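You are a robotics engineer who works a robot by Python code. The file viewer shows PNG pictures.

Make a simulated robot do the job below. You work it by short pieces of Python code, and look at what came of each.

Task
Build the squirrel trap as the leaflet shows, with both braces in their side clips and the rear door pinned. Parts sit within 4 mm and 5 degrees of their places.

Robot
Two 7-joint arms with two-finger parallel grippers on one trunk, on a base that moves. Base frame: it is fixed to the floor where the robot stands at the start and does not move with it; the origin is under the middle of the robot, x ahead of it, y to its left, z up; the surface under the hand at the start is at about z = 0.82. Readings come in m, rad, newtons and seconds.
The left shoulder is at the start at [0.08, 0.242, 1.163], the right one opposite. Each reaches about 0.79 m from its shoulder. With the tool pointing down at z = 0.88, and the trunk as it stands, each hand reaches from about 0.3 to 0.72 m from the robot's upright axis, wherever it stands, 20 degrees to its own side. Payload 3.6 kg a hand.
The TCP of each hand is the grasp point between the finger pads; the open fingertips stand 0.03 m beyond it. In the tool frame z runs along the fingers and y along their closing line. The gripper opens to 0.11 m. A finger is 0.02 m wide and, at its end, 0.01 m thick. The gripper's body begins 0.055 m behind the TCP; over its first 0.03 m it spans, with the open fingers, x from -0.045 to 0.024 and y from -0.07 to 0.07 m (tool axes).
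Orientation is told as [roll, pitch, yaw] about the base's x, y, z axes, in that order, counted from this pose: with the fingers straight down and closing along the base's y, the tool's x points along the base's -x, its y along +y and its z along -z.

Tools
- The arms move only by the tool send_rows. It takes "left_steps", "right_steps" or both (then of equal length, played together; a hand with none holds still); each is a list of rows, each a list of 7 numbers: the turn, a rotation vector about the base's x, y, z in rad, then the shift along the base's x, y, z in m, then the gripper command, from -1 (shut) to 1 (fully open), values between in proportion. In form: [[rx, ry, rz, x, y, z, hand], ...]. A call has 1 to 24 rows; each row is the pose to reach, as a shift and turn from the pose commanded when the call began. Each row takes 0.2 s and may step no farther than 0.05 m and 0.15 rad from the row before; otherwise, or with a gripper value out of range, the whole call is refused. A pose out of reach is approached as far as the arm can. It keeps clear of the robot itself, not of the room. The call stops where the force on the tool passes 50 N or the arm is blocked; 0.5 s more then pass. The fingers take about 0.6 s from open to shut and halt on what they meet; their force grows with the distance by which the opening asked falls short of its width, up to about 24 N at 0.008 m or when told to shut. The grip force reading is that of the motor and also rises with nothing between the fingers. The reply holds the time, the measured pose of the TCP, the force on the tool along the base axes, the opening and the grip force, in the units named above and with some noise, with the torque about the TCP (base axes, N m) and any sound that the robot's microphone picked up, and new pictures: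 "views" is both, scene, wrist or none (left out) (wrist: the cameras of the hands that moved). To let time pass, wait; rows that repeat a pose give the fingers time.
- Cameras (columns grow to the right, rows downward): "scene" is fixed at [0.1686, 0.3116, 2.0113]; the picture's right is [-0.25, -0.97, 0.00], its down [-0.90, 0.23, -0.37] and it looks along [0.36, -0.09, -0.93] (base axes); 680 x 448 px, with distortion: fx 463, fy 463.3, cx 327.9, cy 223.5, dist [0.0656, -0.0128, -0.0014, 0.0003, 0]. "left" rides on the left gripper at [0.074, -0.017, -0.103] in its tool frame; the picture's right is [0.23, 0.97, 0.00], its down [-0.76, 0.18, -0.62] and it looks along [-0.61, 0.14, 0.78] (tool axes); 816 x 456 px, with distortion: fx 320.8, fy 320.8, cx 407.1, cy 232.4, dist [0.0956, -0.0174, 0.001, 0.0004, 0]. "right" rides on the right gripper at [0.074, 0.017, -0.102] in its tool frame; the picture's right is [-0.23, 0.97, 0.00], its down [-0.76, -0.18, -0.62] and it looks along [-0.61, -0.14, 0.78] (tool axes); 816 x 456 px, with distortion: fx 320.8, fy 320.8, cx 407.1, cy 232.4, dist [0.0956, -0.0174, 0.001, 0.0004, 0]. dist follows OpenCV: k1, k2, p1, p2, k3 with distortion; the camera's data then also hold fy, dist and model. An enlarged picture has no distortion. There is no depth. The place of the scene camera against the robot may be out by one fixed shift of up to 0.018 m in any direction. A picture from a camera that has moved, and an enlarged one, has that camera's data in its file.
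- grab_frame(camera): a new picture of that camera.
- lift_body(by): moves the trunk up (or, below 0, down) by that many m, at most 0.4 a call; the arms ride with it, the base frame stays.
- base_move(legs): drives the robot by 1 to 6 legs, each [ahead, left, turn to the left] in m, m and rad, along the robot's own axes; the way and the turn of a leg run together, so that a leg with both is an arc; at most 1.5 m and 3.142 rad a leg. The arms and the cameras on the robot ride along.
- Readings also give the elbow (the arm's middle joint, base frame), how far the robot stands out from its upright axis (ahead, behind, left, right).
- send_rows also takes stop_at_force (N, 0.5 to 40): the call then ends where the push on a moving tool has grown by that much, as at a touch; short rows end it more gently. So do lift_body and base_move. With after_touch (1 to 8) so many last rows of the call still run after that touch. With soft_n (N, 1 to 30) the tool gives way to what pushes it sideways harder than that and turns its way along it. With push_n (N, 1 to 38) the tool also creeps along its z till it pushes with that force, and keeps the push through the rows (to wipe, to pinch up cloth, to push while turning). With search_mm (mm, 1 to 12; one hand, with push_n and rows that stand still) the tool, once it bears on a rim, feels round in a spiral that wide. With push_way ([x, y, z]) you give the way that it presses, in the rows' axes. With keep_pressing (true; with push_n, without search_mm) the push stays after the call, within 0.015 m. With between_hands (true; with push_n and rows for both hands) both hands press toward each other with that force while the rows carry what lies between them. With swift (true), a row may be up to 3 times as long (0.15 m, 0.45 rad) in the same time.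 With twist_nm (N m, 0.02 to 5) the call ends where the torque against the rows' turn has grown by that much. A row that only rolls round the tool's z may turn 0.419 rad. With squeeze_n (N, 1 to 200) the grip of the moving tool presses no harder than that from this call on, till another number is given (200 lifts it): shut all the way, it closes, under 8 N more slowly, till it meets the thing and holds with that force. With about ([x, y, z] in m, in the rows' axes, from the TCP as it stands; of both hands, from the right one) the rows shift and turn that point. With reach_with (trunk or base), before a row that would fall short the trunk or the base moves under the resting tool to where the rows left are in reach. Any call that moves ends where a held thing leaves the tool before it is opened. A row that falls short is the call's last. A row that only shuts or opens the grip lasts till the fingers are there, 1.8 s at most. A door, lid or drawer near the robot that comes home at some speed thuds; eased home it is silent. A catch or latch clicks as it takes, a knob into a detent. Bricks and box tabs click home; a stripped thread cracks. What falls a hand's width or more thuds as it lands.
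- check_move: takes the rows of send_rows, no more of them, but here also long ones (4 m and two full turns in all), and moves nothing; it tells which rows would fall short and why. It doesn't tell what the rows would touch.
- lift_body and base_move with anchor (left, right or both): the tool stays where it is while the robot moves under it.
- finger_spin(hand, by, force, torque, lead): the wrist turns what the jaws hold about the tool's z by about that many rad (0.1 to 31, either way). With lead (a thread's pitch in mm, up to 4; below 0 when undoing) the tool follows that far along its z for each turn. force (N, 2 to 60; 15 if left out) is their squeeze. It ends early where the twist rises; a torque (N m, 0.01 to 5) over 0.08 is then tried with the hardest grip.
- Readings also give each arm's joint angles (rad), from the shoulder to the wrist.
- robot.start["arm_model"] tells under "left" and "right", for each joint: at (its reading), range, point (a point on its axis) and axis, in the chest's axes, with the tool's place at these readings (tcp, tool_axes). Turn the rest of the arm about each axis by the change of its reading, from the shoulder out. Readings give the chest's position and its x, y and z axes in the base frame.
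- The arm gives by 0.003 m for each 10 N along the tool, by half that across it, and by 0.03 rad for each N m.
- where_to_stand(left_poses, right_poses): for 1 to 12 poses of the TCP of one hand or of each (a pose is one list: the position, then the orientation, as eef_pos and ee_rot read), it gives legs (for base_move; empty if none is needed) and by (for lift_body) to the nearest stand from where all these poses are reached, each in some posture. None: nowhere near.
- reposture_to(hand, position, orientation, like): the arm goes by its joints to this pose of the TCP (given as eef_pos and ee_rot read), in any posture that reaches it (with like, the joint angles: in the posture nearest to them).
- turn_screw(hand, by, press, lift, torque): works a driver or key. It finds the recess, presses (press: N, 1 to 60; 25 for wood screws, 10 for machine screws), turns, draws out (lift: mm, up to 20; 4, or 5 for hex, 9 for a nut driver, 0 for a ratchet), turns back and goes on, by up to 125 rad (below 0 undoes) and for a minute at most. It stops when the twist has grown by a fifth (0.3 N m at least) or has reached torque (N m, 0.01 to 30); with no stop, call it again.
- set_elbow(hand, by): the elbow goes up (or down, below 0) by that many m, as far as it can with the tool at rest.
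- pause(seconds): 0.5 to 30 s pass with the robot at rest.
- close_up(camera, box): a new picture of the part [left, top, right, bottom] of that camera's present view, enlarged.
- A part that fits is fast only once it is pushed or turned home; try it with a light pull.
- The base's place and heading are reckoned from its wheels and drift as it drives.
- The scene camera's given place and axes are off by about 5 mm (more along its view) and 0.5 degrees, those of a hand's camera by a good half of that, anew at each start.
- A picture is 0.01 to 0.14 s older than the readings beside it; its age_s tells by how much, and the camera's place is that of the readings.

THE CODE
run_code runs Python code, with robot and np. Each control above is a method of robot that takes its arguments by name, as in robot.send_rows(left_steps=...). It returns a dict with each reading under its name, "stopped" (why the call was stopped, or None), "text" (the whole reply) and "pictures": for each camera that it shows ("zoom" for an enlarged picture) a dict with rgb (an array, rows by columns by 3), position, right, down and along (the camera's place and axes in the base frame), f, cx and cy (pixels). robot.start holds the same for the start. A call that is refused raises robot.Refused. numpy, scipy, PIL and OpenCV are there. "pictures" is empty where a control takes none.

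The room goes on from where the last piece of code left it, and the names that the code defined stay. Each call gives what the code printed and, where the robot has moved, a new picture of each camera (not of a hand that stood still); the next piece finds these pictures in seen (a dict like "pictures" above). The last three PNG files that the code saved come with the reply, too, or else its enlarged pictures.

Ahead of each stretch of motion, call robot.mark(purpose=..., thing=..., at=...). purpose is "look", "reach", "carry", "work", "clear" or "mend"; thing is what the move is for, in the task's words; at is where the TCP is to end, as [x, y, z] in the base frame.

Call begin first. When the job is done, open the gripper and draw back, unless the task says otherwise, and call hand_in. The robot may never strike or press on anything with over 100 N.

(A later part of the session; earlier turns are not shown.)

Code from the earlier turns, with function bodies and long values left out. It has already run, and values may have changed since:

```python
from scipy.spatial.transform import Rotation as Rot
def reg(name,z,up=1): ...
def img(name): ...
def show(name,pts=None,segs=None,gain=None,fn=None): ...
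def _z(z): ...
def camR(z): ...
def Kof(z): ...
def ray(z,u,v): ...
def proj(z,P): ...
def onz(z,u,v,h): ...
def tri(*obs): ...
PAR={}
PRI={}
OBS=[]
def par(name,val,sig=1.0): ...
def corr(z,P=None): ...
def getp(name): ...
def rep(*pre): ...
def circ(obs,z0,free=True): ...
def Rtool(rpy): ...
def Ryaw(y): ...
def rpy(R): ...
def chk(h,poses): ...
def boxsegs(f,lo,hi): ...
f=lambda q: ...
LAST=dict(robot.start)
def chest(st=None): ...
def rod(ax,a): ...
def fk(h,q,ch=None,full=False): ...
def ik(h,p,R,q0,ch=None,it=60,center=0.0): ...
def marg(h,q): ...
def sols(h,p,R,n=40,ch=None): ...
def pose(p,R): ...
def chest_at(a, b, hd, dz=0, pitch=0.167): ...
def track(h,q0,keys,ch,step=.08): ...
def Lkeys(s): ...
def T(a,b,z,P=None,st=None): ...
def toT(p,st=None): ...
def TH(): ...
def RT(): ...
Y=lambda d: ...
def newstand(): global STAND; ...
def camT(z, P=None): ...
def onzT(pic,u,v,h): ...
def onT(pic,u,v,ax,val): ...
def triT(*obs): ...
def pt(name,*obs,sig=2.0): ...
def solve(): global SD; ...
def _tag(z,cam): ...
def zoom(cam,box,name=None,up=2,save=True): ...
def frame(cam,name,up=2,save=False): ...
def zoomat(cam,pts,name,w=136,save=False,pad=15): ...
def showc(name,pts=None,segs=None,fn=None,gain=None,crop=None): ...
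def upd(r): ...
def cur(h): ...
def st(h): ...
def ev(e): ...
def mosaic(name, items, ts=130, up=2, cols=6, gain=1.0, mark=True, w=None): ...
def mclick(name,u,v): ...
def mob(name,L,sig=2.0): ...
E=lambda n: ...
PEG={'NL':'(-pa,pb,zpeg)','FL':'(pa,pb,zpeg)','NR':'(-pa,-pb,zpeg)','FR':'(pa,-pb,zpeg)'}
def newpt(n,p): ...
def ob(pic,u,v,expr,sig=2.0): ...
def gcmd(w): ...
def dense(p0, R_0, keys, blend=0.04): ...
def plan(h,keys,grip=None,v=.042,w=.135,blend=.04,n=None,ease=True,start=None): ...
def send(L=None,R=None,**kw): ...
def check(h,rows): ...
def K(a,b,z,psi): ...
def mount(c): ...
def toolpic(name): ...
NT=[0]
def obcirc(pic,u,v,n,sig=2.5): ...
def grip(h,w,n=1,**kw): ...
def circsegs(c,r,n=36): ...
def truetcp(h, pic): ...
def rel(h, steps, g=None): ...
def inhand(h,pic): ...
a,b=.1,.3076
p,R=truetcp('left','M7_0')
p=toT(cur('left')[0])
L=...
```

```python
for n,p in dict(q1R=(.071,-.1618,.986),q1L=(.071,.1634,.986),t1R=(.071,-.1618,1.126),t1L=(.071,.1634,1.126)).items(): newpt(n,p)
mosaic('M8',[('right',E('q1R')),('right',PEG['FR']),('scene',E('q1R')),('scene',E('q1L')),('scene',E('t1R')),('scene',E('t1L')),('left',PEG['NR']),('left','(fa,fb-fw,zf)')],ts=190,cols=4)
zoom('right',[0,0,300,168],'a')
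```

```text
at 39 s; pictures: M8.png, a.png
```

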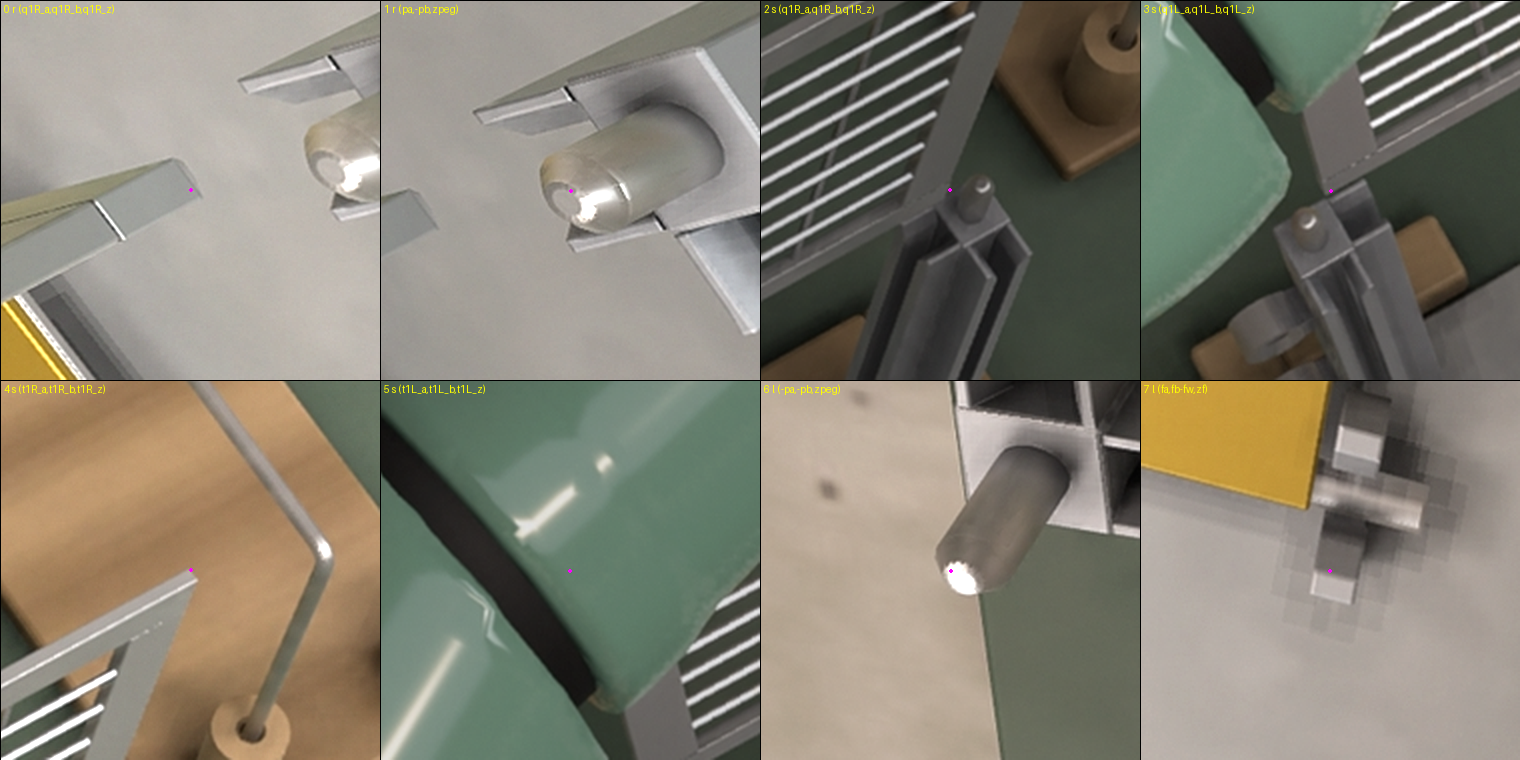

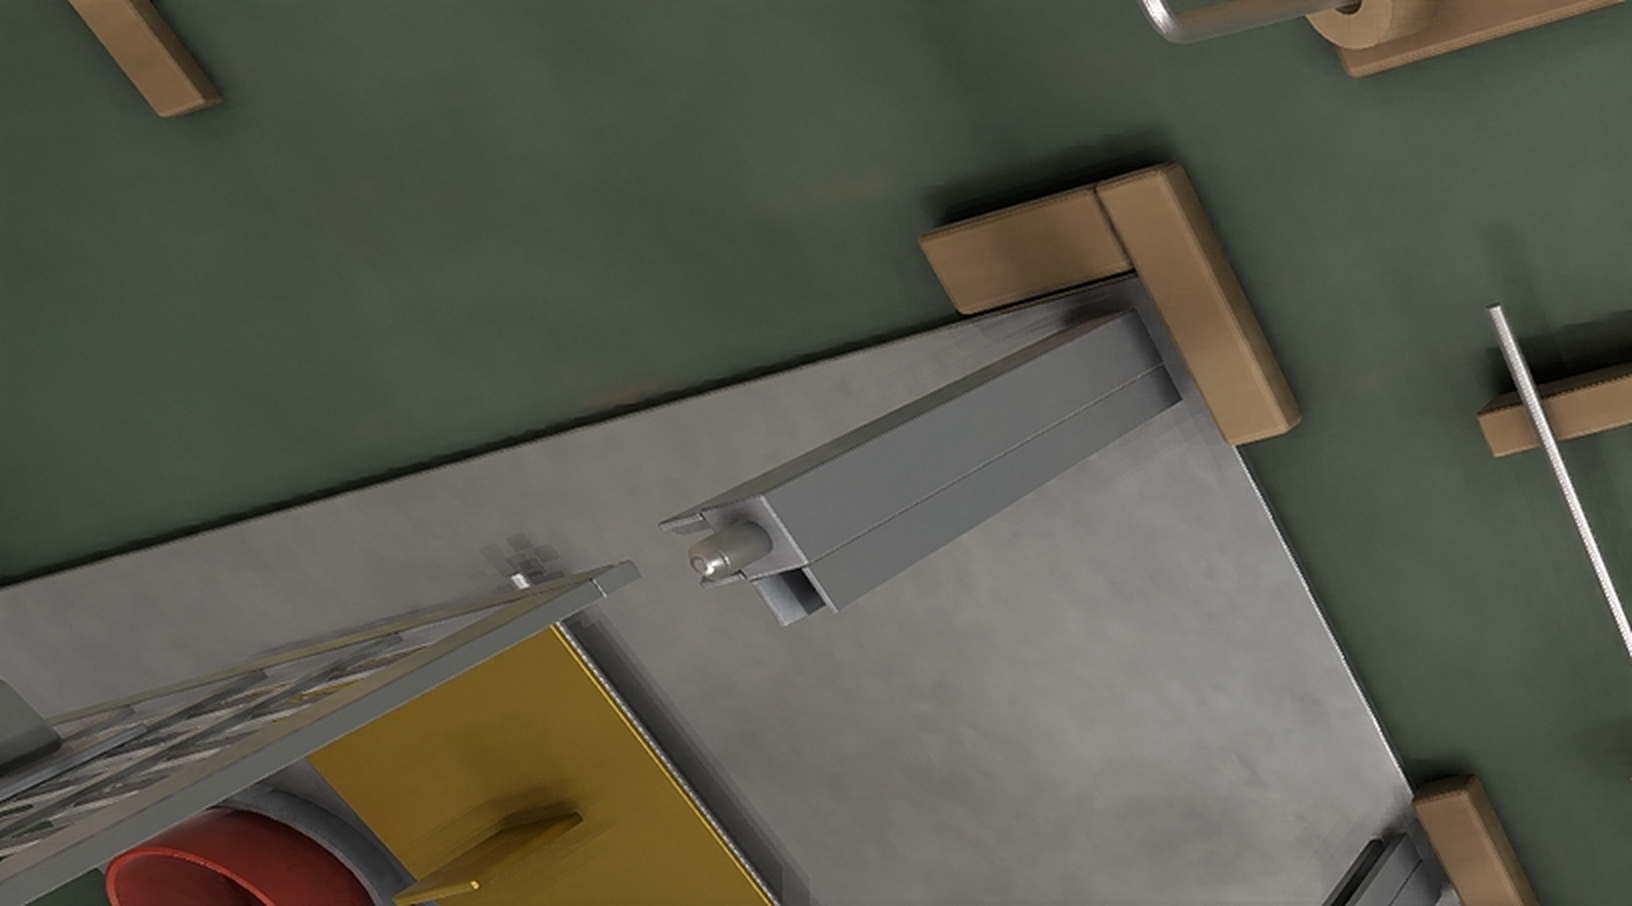

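```python
def rigid(n,c,sig=(.002,.002,.002),rs=(.01,.01,.005),r0=(0,0,0)):
    for k,x,s in zip('abz',c,sig): par(f'{n}_{k}',x,s)
    for k,x,s in zip(('ra','rb','rz'),r0,rs): par(f'{n}_{k}',x,s)
def on(n,x,y,z):
    return f'({n}_a+({x})+{n}_rb*({z})-{n}_rz*({y}),{n}_b+({y})+{n}_rz*({x})-{n}_ra*({z}),{n}_z+({z})+{n}_ra*({y})-{n}_rb*({x}))'
par('PL',.1625,.0002)
rigid('h1',(.0713,.001,.986),(.002,.002,.001))   # origin: middle of the panel's bottom edge
mob('M8',[(190,177,on('h1',0,'-PL',0)),(947,196,on('h1',-.0015,'-PL',0)),(1328,196,on('h1',-.0015,'PL',0)),(193,576,on('h1',0,'-PL',.14))],2.5)
mob('M8',[(563,193),(698,48,'(pa+hw,-pb-hw,zpost)'),(570,84,'(pa+hw,-pb+hw,zpost)'),(960,578),(1333,588),(1360,448,'(fa,fb+fw,zf)'),(984,186,PEG['FR']),(1308,218,PEG['FL'])],2.5)
solve(); rep('h1'); 
for y,z in (('-PL',0),('PL',0),(0,.134)): print(ev(on('h1',0,y,z)))
p,R=truetcp('left','M8_6'); print(p,np.degrees(rpy(R)))
```

```text
rms (sigma units) 0.61
  big ('L6', 655, 662, '(1*pa,-1*pb,zpeg)') [3.2 5.1]
  big ('L0t', 1394, 850, '(-fgx,.05485+fgd,fgz)') [-4.5 -5.4]
  big ('M7_3', 154, 141, '(qa,qb,zpan)') [-11.3  -4. ]
  big ('M8_1', 183, 193, '(pa,-pb,zpeg)') [7.8 5. ]
h1_a=71.9±0.3; h1_b=1.5±0.3; h1_z=985.7±0.7; h1_ra=7.1±4.2; h1_rb=-9.7±4.1; h1_rz=0.5±1.8
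[ 0.072  -0.1611  0.9845]
[0.0718 0.1641 0.9868]
[0.0706 0.0006 1.1197]
[ 0.0714 -0.0021  1.1189] [  0.3447   0.2074 -89.8924]
at 39 s; pictures: none, as the robot has not moved
```

```python
robot.mark(purpose='carry',thing='far side panel',at=list(T(.07,-.002,.961)))
zs=[-.002,-.006,-.011,-.016,-.021,-.03,-.05,-.08,-.11,-.14,-.152,-.158,-.164]
r=send(rel('left',[(-.0018,-.0009,z,-.004,0,0) for z in zs]),stop_at_force=5)
```

```text
left T [ 0.0702 -0.0034  1.0366] rpy [  0.17   0.06 -89.8 ] F(T) [-0.1  3.4 -4.7] M(T) [0.18 0.03 0.  ] open 0.0029 gf 24.4 q [ 1.8   0.37 -1.71  1.61  2.22 -1.77  0.35] stopped stopped in row 9 (left hand): the force on the tool changed by as much as was asked; the commanded pose now lies on the row's line, as far along as the tool got
  | left joints allow a turn about the tool's z of: [3.84, -3.316]
  | stopped in row 9 (left hand): the force on the tool changed by as much as was asked; the commanded pose now lies on the row's line, as far along as the tool got
at 44 s; pictures: scene, left
```

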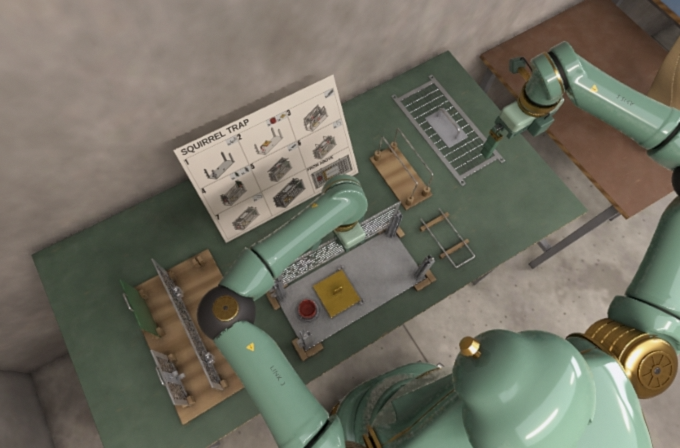

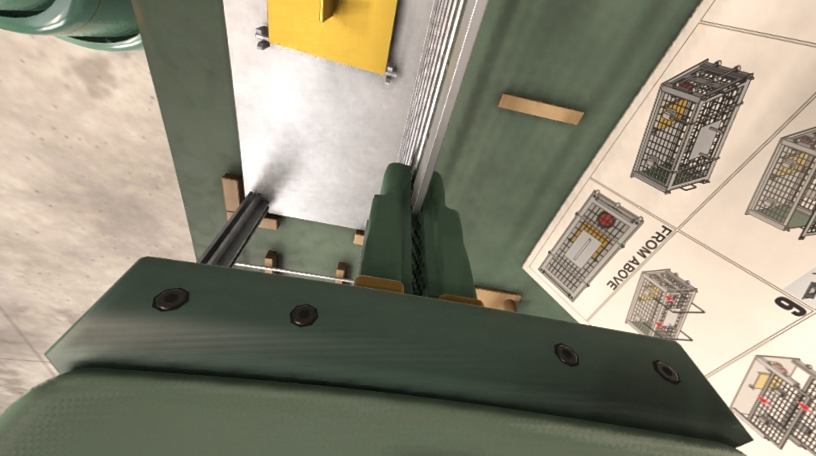

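```python
zs=[-.005,-.02,-.045,-.065,-.072,-.077,-.082]
r=send(rel('left',[(0,.0015,z) for z in zs]),stop_at_force=7)
```

```text
left T [ 0.0699 -0.001   0.9613] rpy [  0.29  -0.17 -89.85] F(T) [-0.1  1.5 -4.5] M(T) [-0.1   0.05 -0.03] open 0.0029 gf 24.5 q [ 1.64  0.37 -1.74  1.59  2.02 -1.66  0.3 ] stopped stopped in row 7 (left hand): the force on the tool changed by as much as was asked; the commanded pose now lies on the row's line, as far along as the tool got
  | left joints allow a turn about the tool's z of: [3.491, -3.142]
  | stopped in row 7 (left hand): the force on the tool changed by as much as was asked; the commanded pose now lies on the row's line, as far along as the tool got
at 48 s; pictures: scene, left
```

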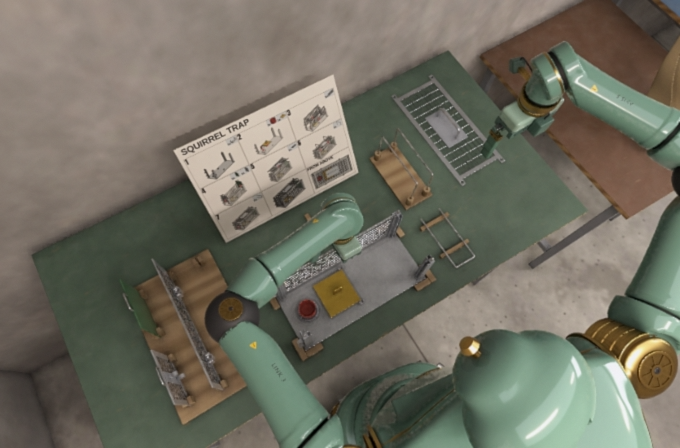

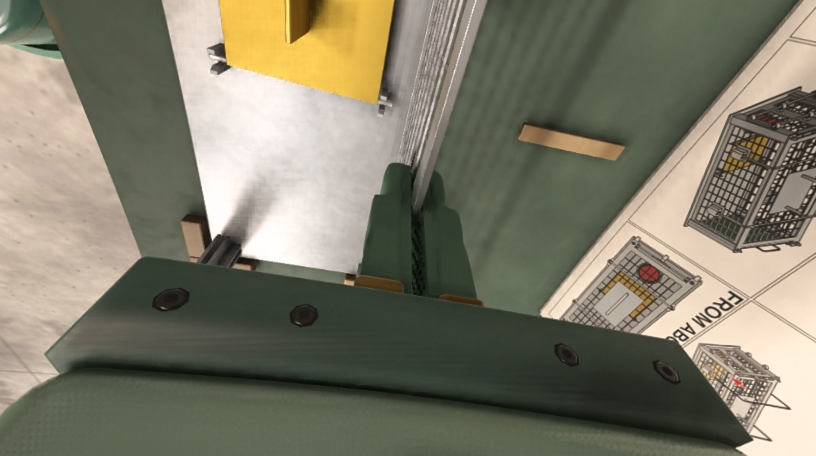

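```python
robot.mark(purpose='clear',thing='far side panel',at=list(T(.07,0,1.04)))
r=grip('left',.035)
p=toT(cur('left')[0])
a2=(PAR['c2f_a']+PAR['c2n_a'])/2; b2=(PAR['p2f_b']+PAR['p2n_b'])/2; print(a2,b2)
L=plan('left',[K(p[0],p[1],1.00,-90),K(p[0],p[1]+.01,1.06,-88),K(a2,b2,1.06,-4),K(a2,b2,1.0,0),K(a2,b2,.964,0)],grip=[gcmd(.035)]*2+[gcmd(.04)]*3,blend=[0,.03,.04,0])
if check('left',L):
    robot.mark(purpose='reach',thing='near side panel',at=list(T(a2,b2,.964)))
    r=send(L)
newpt('s1R',(.07,-.1625,.967)); newpt('k1R',(.0803,-.09,.898)); newpt('k1L',(.0803,.09,.898))
mosaic('M9',[('right',E('s1R')),('right',E('k1R')),('scene',E('s1R')),('scene','(pa,.1625,.967)'),('left',E('c1f')),('left',E('c2f')),('left',PEG['FL']),('left',E('k1L'))],ts=190,cols=4)
```

```text
left T [ 0.0693 -0.0005  0.9606] rpy [  0.29  -0.17 -89.85] F(T) [-0.1 -0.6 -0.4] M(T) [ 0.03  0.   -0.02] open 0.0348 gf 0.1 q [ 1.64  0.37 -1.74  1.59  2.02 -1.66  0.3 ] stopped None
  | left joints allow a turn about the tool's z of: [3.491, -3.142]
0.09962193932615575 0.3872410657876743
18 rows: every row is in reach
left T [0.1007 0.3852 0.9677] rpy [ 0.11  0.   -0.13] F(T) [-0.1 -0.1  0.2] M(T) [ 0.03  0.   -0.01] open 0.0403 gf 0.0 q [ 1.87  1.23 -2.    1.61  2.08 -1.56  0.96] stopped None
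  | left joints allow a turn about the tool's z of: [4.014, -2.094]
out of view left (k1L_a,k1L_b,k1L_z)
at 53 s; pictures: scene, left, M9.png
```

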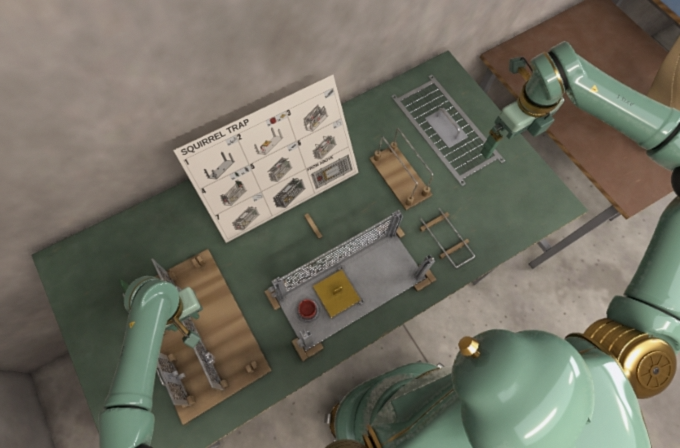

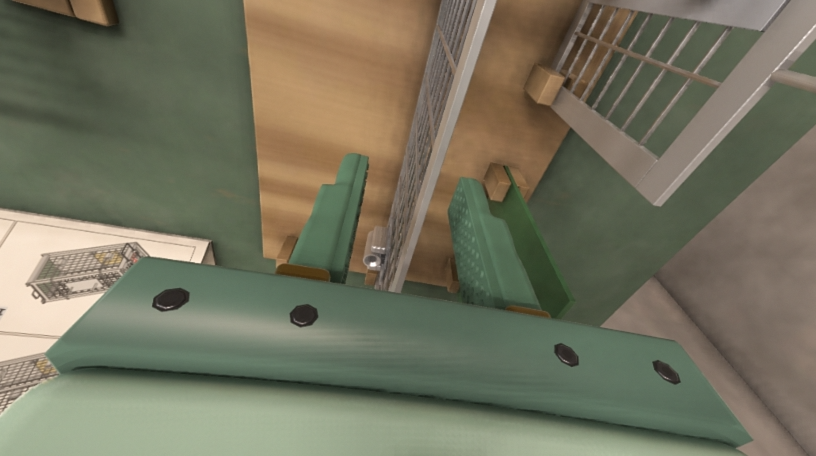

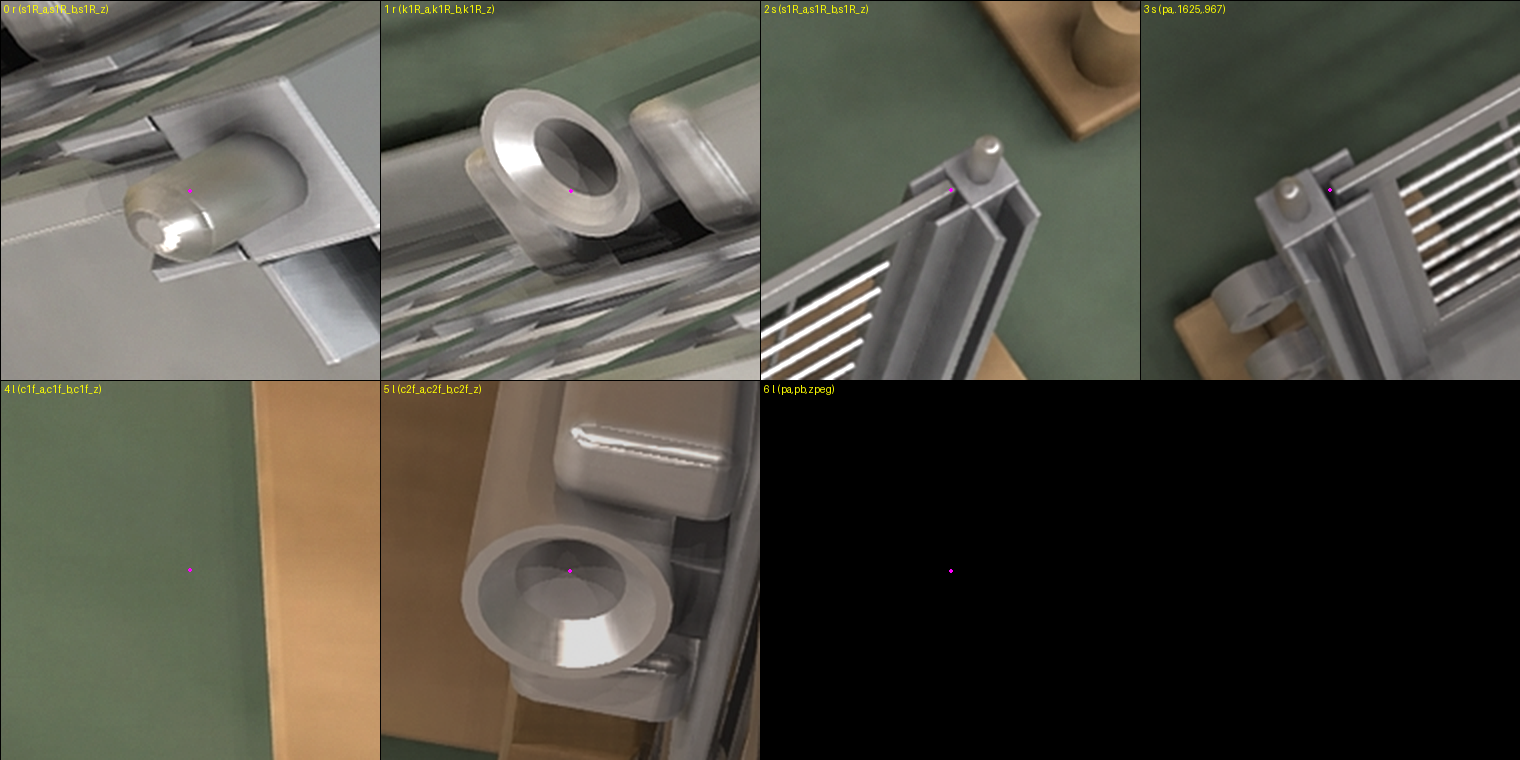

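```python
mob('M9',[(567,601)],3.5)
PRI['k1R_z']=(.8982,.0005); mob('M9',[(560,162)],3); mob('M9',[(281,76,'(pa+hw,-pb-hw,zpost)'),(146,221,PEG['FR'])],3)
mosaic('M10',[('left',E('rdf')),('left',(.126,.467,.970))],ts=130,cols=4)
solve(); p,R=truetcp('left','M9_5'); print(p,np.degrees(rpy(R))); print(getp('k1R'),getp('c2f'),getp('c2n'))
```

```text
rms (sigma units) 0.62
  big ('L6', 655, 662, '(1*pa,-1*pb,zpeg)') [3.2 5.3]
  big ('L0t', 1394, 850, '(-fgx,.05485+fgd,fgz)') [-4.6 -5.4]
  big ('M7_3', 154, 141, '(qa,qb,zpan)') [-11.3  -4. ]
  big ('M8_1', 183, 193, '(pa,-pb,zpeg)') [7.2 5.1]
[0.1001 0.3845 0.9686] [-0.003   0.0504 -0.0956]
[ 0.0819 -0.0905  0.8982] [0.1894 0.3767 0.9017] [0.0098 0.3769 0.9017]
at 53 s; pictures: M10.png
```

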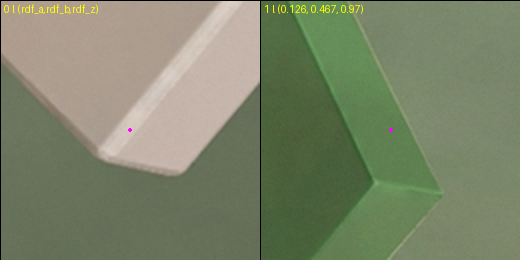

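```python
pt('gdn',('S3',458,761),('L3',1245,622),sig=3); pt('gdf',('S3',289,376),('L3',1104,855),sig=3)
mob('M10',[(142,167),(408,188,E('gdn'))],4); solve(); p,R=truetcp('left','M9_5'); print(p)
b2=(PAR['p2f_b']+PAR['p2n_b'])/2; a2=(PAR['c2f_a']+PAR['c2n_a'])/2
d=(a2-p[0],b2-p[1],-.003); print(d)
robot.mark(purpose='reach',thing='near side panel',at=list(T(a2,b2,.965)))
r=send(rel('left',[d],g=gcmd(.025))+rel('left',[d],g=-1)*3)
mosaic('M11',[('left',E('c2f')),('left',E('rdf')),('left',E('gdn'))],ts=150)
```

```text
rms (sigma units) 0.62
  big ('L6', 655, 662, '(1*pa,-1*pb,zpeg)') [3.2 5.2]
  big ('L0t', 1394, 850, '(-fgx,.05485+fgd,fgz)') [-4.6 -5.3]
  big ('M7_3', 154, 141, '(qa,qb,zpan)') [-11.4  -4. ]
  big ('M8_1', 183, 193, '(pa,-pb,zpeg)') [7.2 5.1]
[0.1003 0.3844 0.9685]
(np.float64(-0.0007555005860893221), np.float64(0.0027757208758303897), -0.003)
left T [0.1005 0.3894 0.9668] rpy [ 0.52 -0.06 -0.06] F(T) [0.1 1.  4.1] M(T) [ 0.25 -0.04 -0.05] open 0.0029 gf 23.8 q [ 1.87  1.23 -2.    1.61  2.07 -1.56  0.96] stopped None
  | left joints allow a turn about the tool's z of: [4.014, -2.094]
at 54 s; pictures: scene, left, M11.png
```

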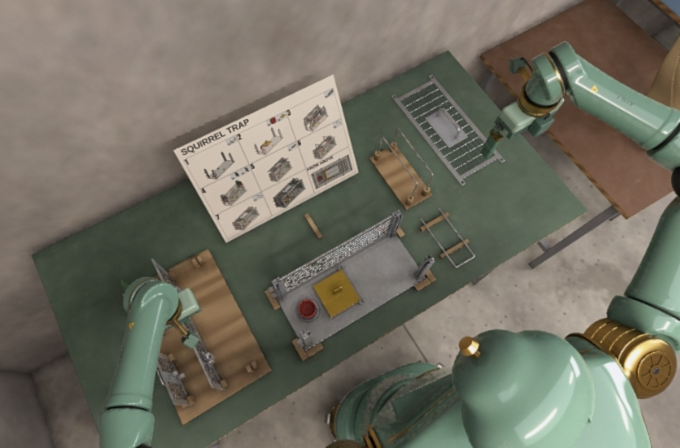

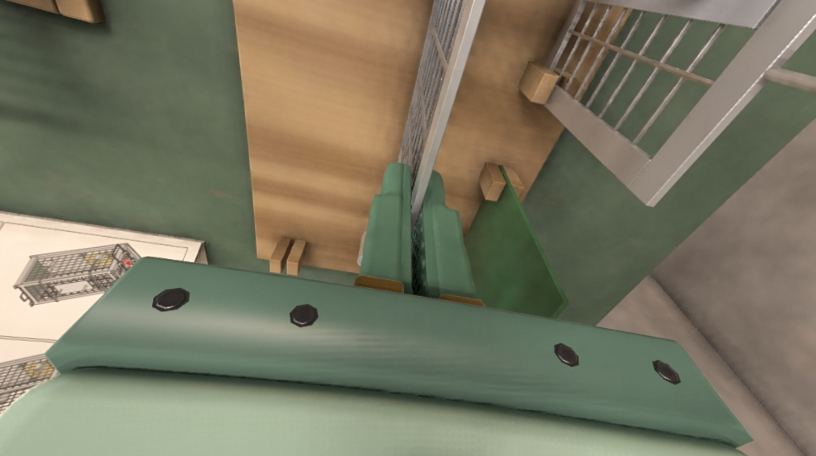

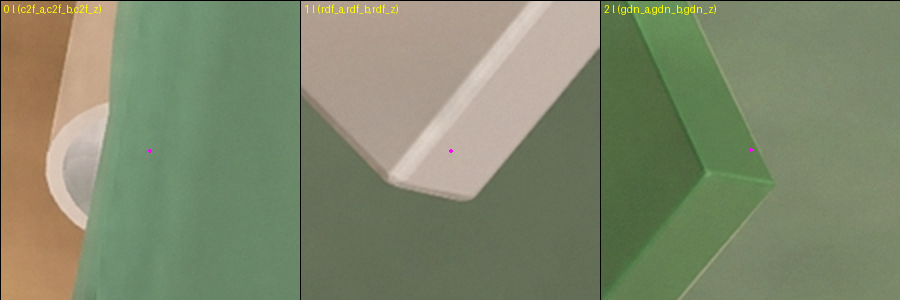

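```python
def armclear(h,rows,ptsf):
    p0,R_0=cur(h); q=np.array(LAST[h+'_joint angles']); out=[]
    for r_ in rows:
        p=p0+np.array(r_[3:6]); R=Rot.from_rotvec(r_[:3]).as_matrix()@R_0
        q,e,el=ik(h,p,R,q,it=10); _,_,P,A=fk(h,q,full=True)
        link=np.vstack([np.linspace(P[i],P[i+1],6) for i in (1,2,3,4)]); X=p+ptsf@R.T
        out.append(np.linalg.norm(link[:,None]-X[None],axis=2).min())
    return np.round(out,2)
p=toT(cur('left')[0])
L=plan('left',[K(p[0],.3875,1.02,0),K(p[0],.3875,1.155,0),K(-.07,-.0007,1.155,-90),K(-.07,-.0007,1.124,-90)],blend=[0,.022,.025],v=.042,w=.125)
print(armclear('left',L,np.array([[x,0,-.005] for x in np.linspace(-.163,.163,9)])), LAST['left_elbow'])
if check('left',L):
    robot.mark(purpose='carry',thing='near side panel',at=list(T(-.07,-.0007,.964)))
    r=send(L)
    p=toT(cur('left')[0]); rigid('h2',(p[0],p[1]+.0007,p[2]-.1375),(.002,.002,.001))
    mosaic('M12',[('right',on('h2',0,'-PL',0)),('right',PEG['NR']),('scene',on('h2',0,'-PL',0)),('scene',on('h2',0,'PL',0)),('scene',on('h2',0,'-PL',.14)),('scene',on('h2',0,'PL',.14)),('left',PEG['FR']),('left',on('h2',-.0103,-.09,.0715))],ts=190,cols=4)
```

```text
[0.19 0.19 0.19 0.18 0.18 0.17 0.17 0.17 0.17 0.17 0.17 0.17 0.17 0.17 0.17 0.18 0.18 0.19 0.19 0.19] [0.1535, 0.6151, 1.2314]
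20 rows: every row is in reach
left T [-0.0716  0.0003  1.121 ] rpy [ -0.46   0.11 -90.02] F(T) [-0.3  0.1 -4.7] M(T) [ 0.03 -0.04 -0.02] open 0.0029 gf 24.0 q [ 2.04  0.41 -1.61  2.08  2.48 -1.82  0.79] stopped None
  | left joints allow a turn about the tool's z of: [4.538, -2.967]
at 58 s; pictures: scene, left, M12.png
```

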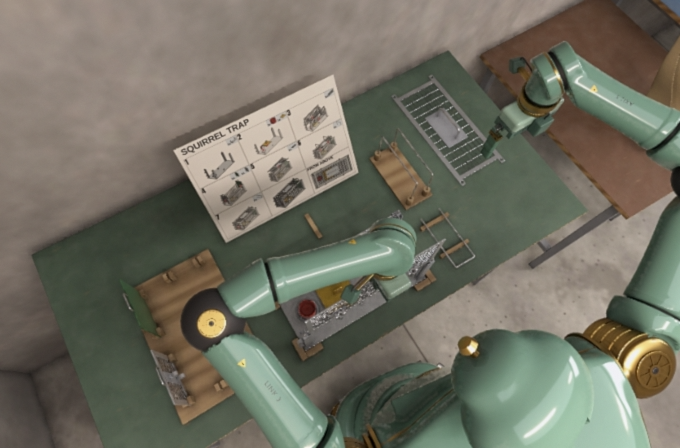

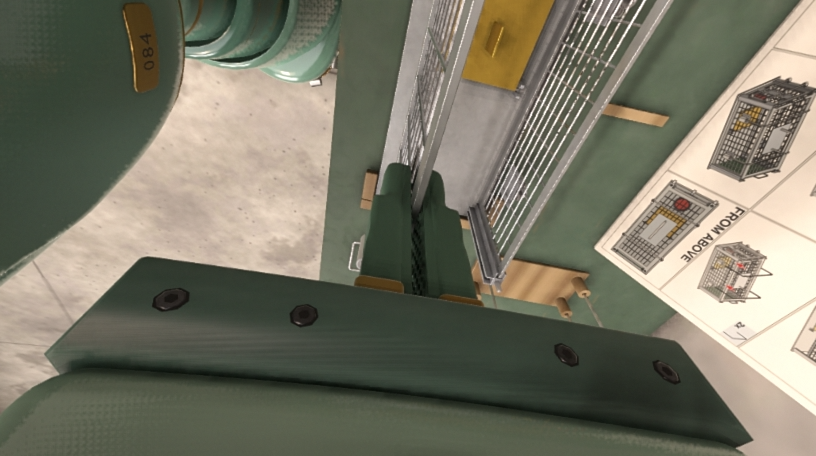

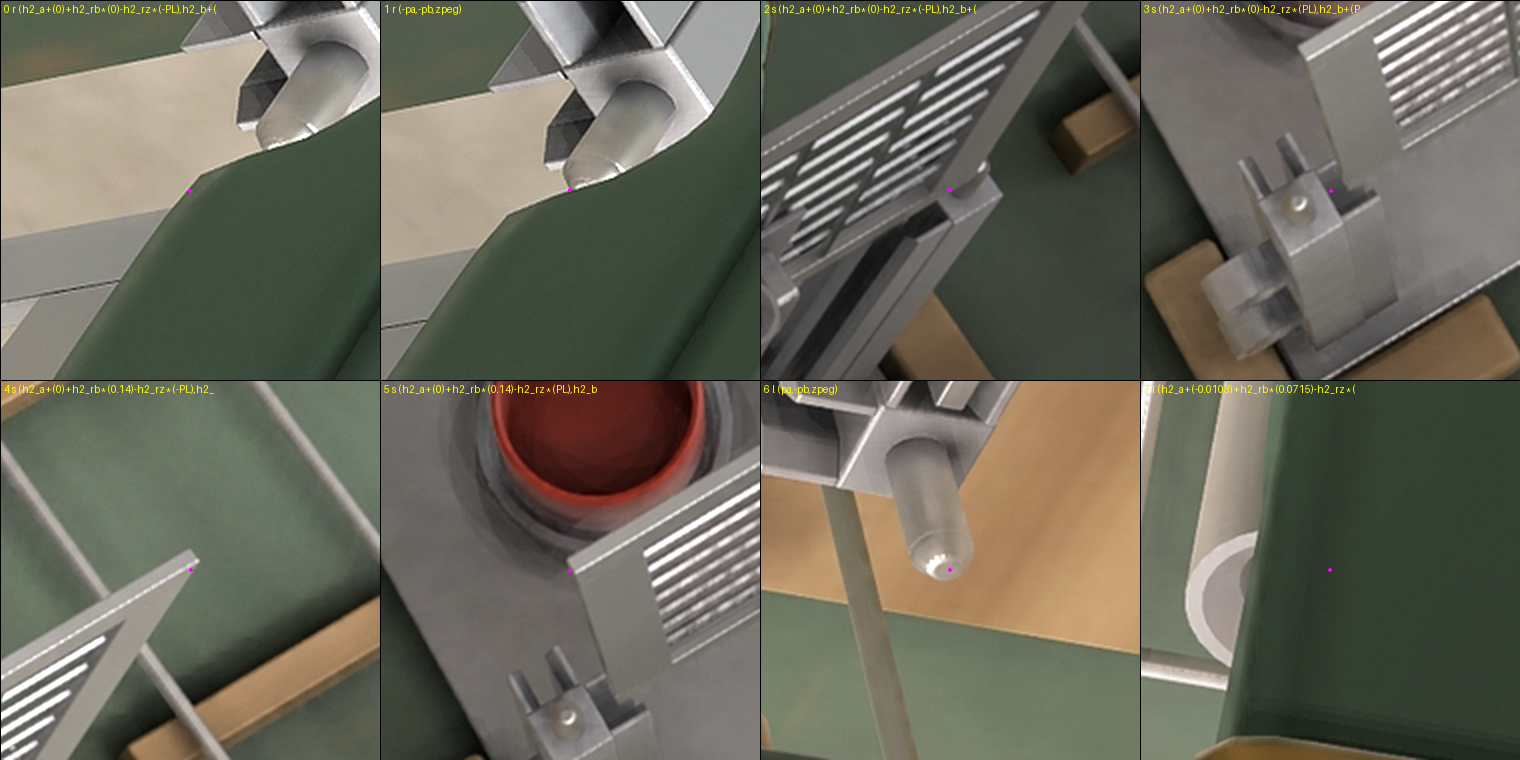

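```python
def free(v,s=1.):
    k=f'fr{NT[0]}'; NT[0]+=1; par(k,v,s); return k
PRI['h2_ra']=(-.008,.006); PRI['h2_rb']=(0,.012)
mob('M12',[(949,194,on('h2',-.0015,'-PL',0)),(1346,186,on('h2',-.0015,'PL',0)),(195,555),(569,562),(616,701,on('h2',-.0015,'PL',0)),(1299,203,PEG['NL']),(940,569)],2.5)
mob('M12',[(2,236,on('h2',.0015,'-PL',free(.01))),(165,208,on('h2',.0015,'-PL',free(.002))),(2,301,on('h2',-.0015,'-PL',free(.01))),(120,281,on('h2',-.0015,'-PL',free(.005))),(264,28,'(-pa+hw,-pb+hw,zpost)'),(713,112,'(-pa-hw,-pb-hw,zpost)')],3)
solve(); rep('h2'); 
for y,z in (('-PL',0),('PL',0),(0,.137)): print(ev(on('h2',0,y,z)))
p,R=truetcp('left','M12_6'); print(p,np.degrees(rpy(R)))
```

```text
rms (sigma units) 2.12
  big ('L6', 655, 662, '(1*pa,-1*pb,zpeg)') [3.3 5.3]
  big ('L0t', 1394, 850, '(-fgx,.05485+fgd,fgz)') [-4.8 -5.2]
  big ('M7_3', 154, 141, '(qa,qb,zpan)') [-11.5  -4.1]
  big ('M8_1', 183, 193, '(pa,-pb,zpeg)') [7.1 4.8]
  big ('M12_2', 189, 194, '(h2_a+(-0.0015)+h2_rb*(0)-h2_rz*(-PL),h2_b+(-PL)+h2_rz*(-0.0015)-h2_ra*(0),h2_z+(0)+h2_ra*(-PL)-h2_rb*(-0.0015))') [  2.9 -12. ]
  big ('M12_4', 195, 175, '(h2_a+(0)+h2_rb*(0.14)-h2_rz*(-PL),h2_b+(-PL)+h2_rz*(0)-h2_ra*(0.14),h2_z+(0.14)+h2_ra*(-PL)-h2_rb*(0))') [-10.4   0.1]
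  big ('M12_0', 2, 236, '(h2_a+(0.0015)+h2_rb*(fr37)-h2_rz*(-PL),h2_b+(-PL)+h2_rz*(0.0015)-h2_ra*(fr37),h2_z+(fr37)+h2_ra*(-PL)-h2_rb*(0.0015))') [92.8 16.4]
  big ('M12_0', 165, 208, '(h2_a+(0.0015)+h2_rb*(fr38)-h2_rz*(-PL),h2_b+(-PL)+h2_rz*(0.0015)-h2_ra*(fr38),h2_z+(fr38)+h2_ra*(-PL)-h2_rb*(0.0015))') [-32.5  -8.1]
  big ('M12_0', 2, 301, '(h2_a+(-0.0015)+h2_rb*(fr39)-h2_rz*(-PL),h2_b+(-PL)+h2_rz*(-0.0015)-h2_ra*(fr39),h2_z+(fr39)+h2_ra*(-PL)-h2_rb*(-0.0015))') [84.3 14.2]
  big ('M12_0', 264, 28, '(-pa+hw,-pb+hw,zpost)') [-21.3 -16.2]
  big ('M12_1', 333, 112, '(-pa-hw,-pb-hw,zpost)') [2.3 8.3]
h2_a=-69.5±0.3; h2_b=-0.3±0.4; h2_z=983.1±0.9; h2_ra=-5.1±2.9; h2_rb=2.4±3.2; h2_rz=4.0±1.3
[-0.0689 -0.1627  0.9839]
[-0.0702  0.162   0.9822]
[-0.0692  0.0004  1.1201]
[-0.0708  0.0007  1.1208] [ -0.3912   0.1002 -90.0083]
at 58 s; pictures: none, as the robot has not moved
```

```python
OBS[:]=[o for o in OBS if o[0]!='M12_0' and not(o[0]=='M7_3')]
mob('M12',[(2,236,on('h2',.0015,free(-.15),0)),(165,208,on('h2',.0015,free(-.16),0))],3)
solve(); rep('h2'); 
for y,z in (('-PL',0),('PL',0),(0,.137)): print(ev(on('h2',0,y,z)))
```

```text
rms (sigma units) 0.72
  big ('L6', 655, 662, '(1*pa,-1*pb,zpeg)') [3.1 5.2]
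  big ('L0t', 1394, 850, '(-fgx,.05485+fgd,fgz)') [-4.6 -5. ]
  big ('M8_1', 183, 193, '(pa,-pb,zpeg)') [6.6 5.2]
  big ('M12_2', 189, 194, '(h2_a+(-0.0015)+h2_rb*(0)-h2_rz*(-PL),h2_b+(-PL)+h2_rz*(-0.0015)-h2_ra*(0),h2_z+(0)+h2_ra*(-PL)-h2_rb*(-0.0015))') [19.8 -4.3]
  big ('M12_1', 333, 112, '(-pa-hw,-pb-hw,zpost)') [ 0.7 11. ]
h2_a=-72.1±0.3; h2_b=-0.7±0.4; h2_z=985.5±0.7; h2_ra=-11.8±2.8; h2_rb=9.9±3.2; h2_rz=-4.1±1.4
[-0.0728 -0.1631  0.9874]
[-0.0714  0.1617  0.9836]
[-0.0707  0.0009  1.1225]
at 58 s; pictures: none, as the robot has not moved
```

```python
OBS[:]=[o for o in OBS if o[0] not in('M12_2','M12_1')]
solve(); rep('h2')
mosaic('M13',[('scene',on('h2',-.0015,'-PL',0)),('scene',on('h2',-.0015,'PL',0)),('right',on('h2',.0015,'-PL',0))],ts=100,up=5,cols=3,mark=True)
zoom('right',[120,170,290,266],'a')
```

```text
rms (sigma units) 0.58
  big ('L6', 655, 662, '(1*pa,-1*pb,zpeg)') [2.9 5.2]
  big ('L0t', 1394, 850, '(-fgx,.05485+fgd,fgz)') [-4.6 -5.2]
  big ('M8_1', 183, 193, '(pa,-pb,zpeg)') [6.9 5.3]
h2_a=-71.0±0.4; h2_b=-1.6±0.4; h2_z=984.3±0.8; h2_ra=-14.3±3.1; h2_rb=6.0±3.5; h2_rz=-1.6±1.6
at 58 s; pictures: M13.png, a.png
```

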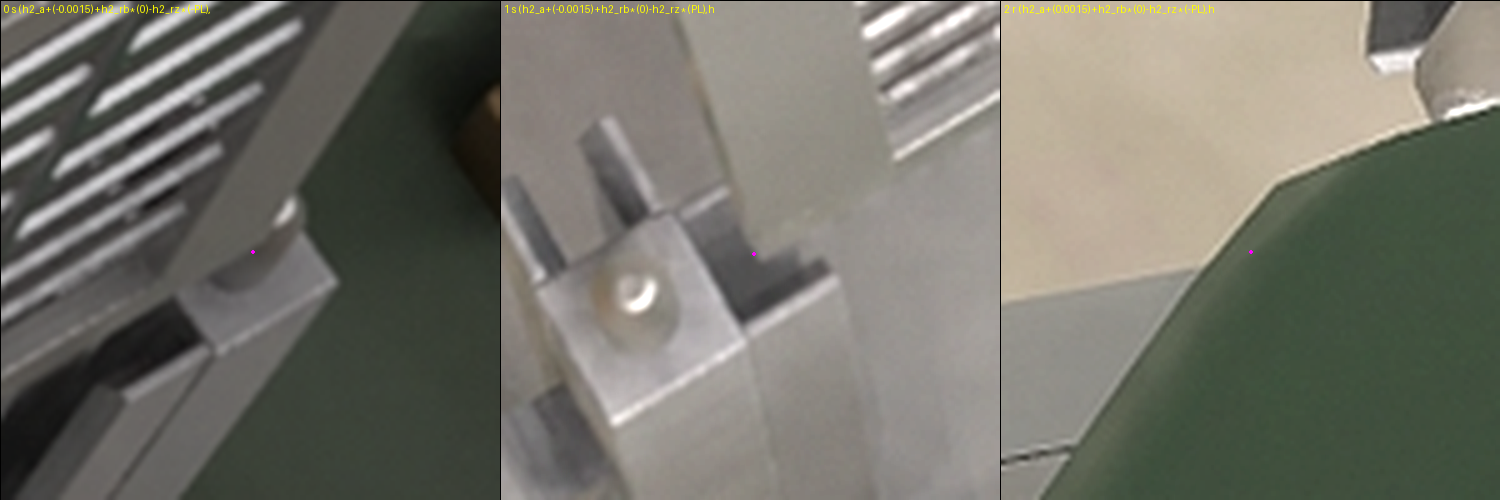

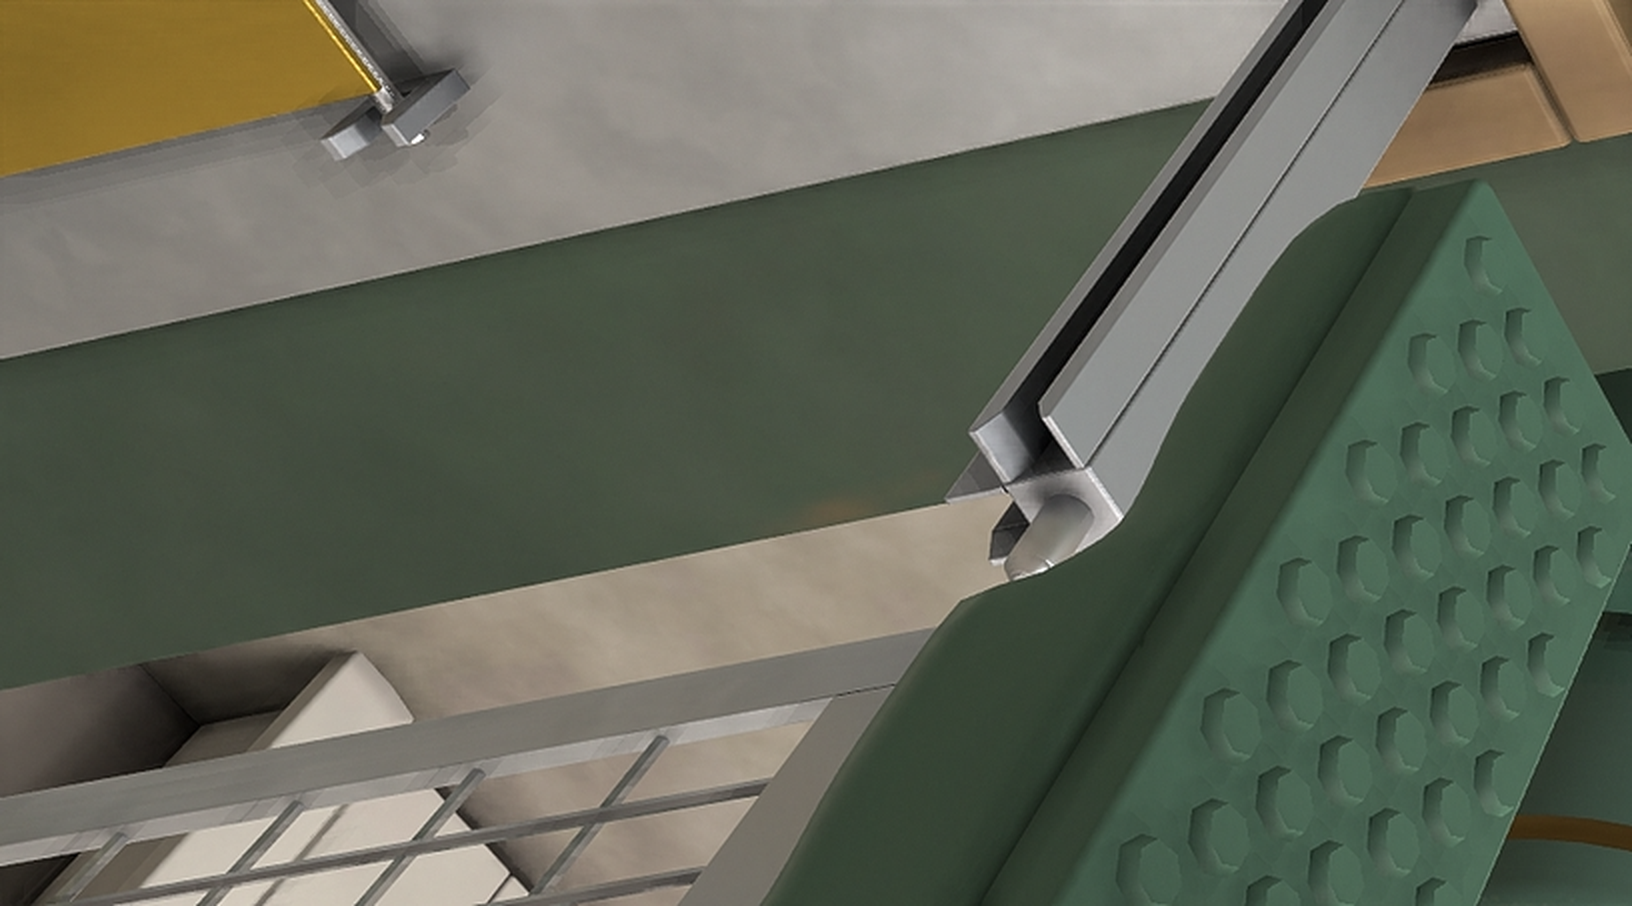

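```python
robot.mark(purpose='carry',thing='near side panel',at=list(T(-.07,0,.964)))
zs=[-.001,-.005,-.01,-.015,-.02,-.03,-.05,-.08,-.11,-.14,-.152,-.158,-.164]
r=send(rel('left',[(.0008,-.0001,z,.010,0,0) for z in zs]),stop_at_force=7)
```

```text
left T [-0.0702 -0.0011  1.1005] rpy [ -0.17   0.57 -90.01] F(T) [-0.7  0.4 -4.8] M(T) [-0.04 -0.03  0.01] open 0.0029 gf 24.1 q [ 2.    0.4  -1.64  2.09  2.42 -1.8   0.8 ] stopped stopped in row 6 (left hand): the force on the tool changed by as much as was asked; the commanded pose now lies on the row's line, as far along as the tool got
  | left joints allow a turn about the tool's z of: [4.538, -3.142]
  | stopped in row 6 (left hand): the force on the tool changed by as much as was asked; the commanded pose now lies on the row's line, as far along as the tool got
at 60 s; pictures: scene, left
```

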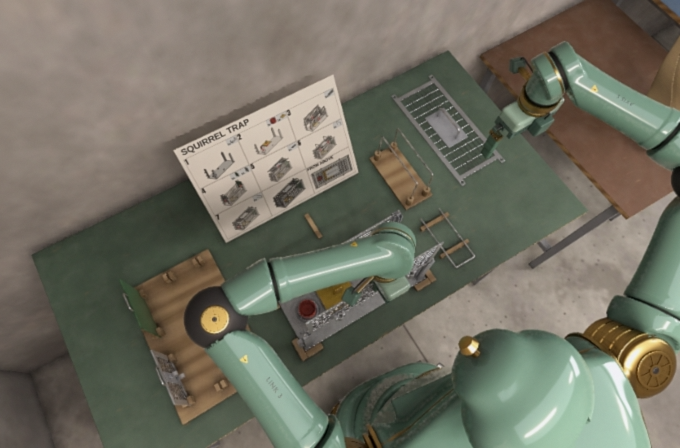

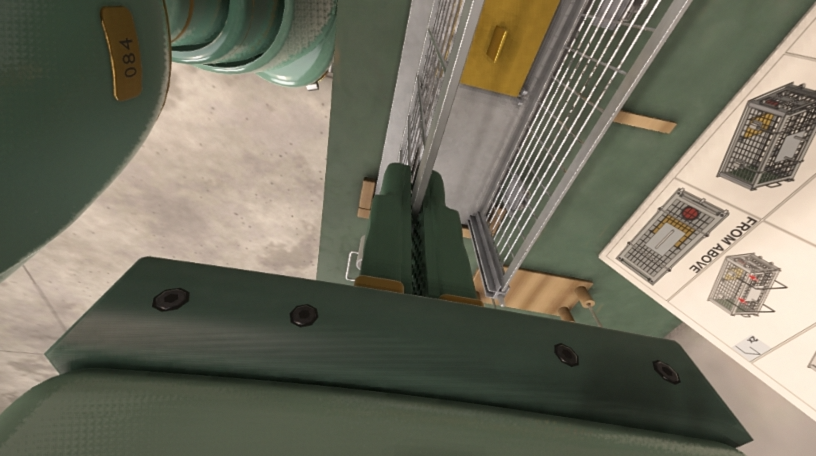

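```python
p=toT(cur('left')[0]); rigid('h3',(p[0],p[1],p[2]-.137),(.002,.002,.002),(.02,.012,.005))
mosaic('M14',[('scene',on('h3',-.0015,'-PL',0)),('scene',on('h3',-.0015,'PL',0)),('right',on('h3',.0015,'-PL',0)),('scene',on('h3',0,'-PL',.14)),('scene',on('h3',0,'PL',.14)),('right',on('h3',.0015,-.06,0))],ts=100,up=5,cols=3,mark=True)
```

```text
at 60 s; pictures: M14.png
```

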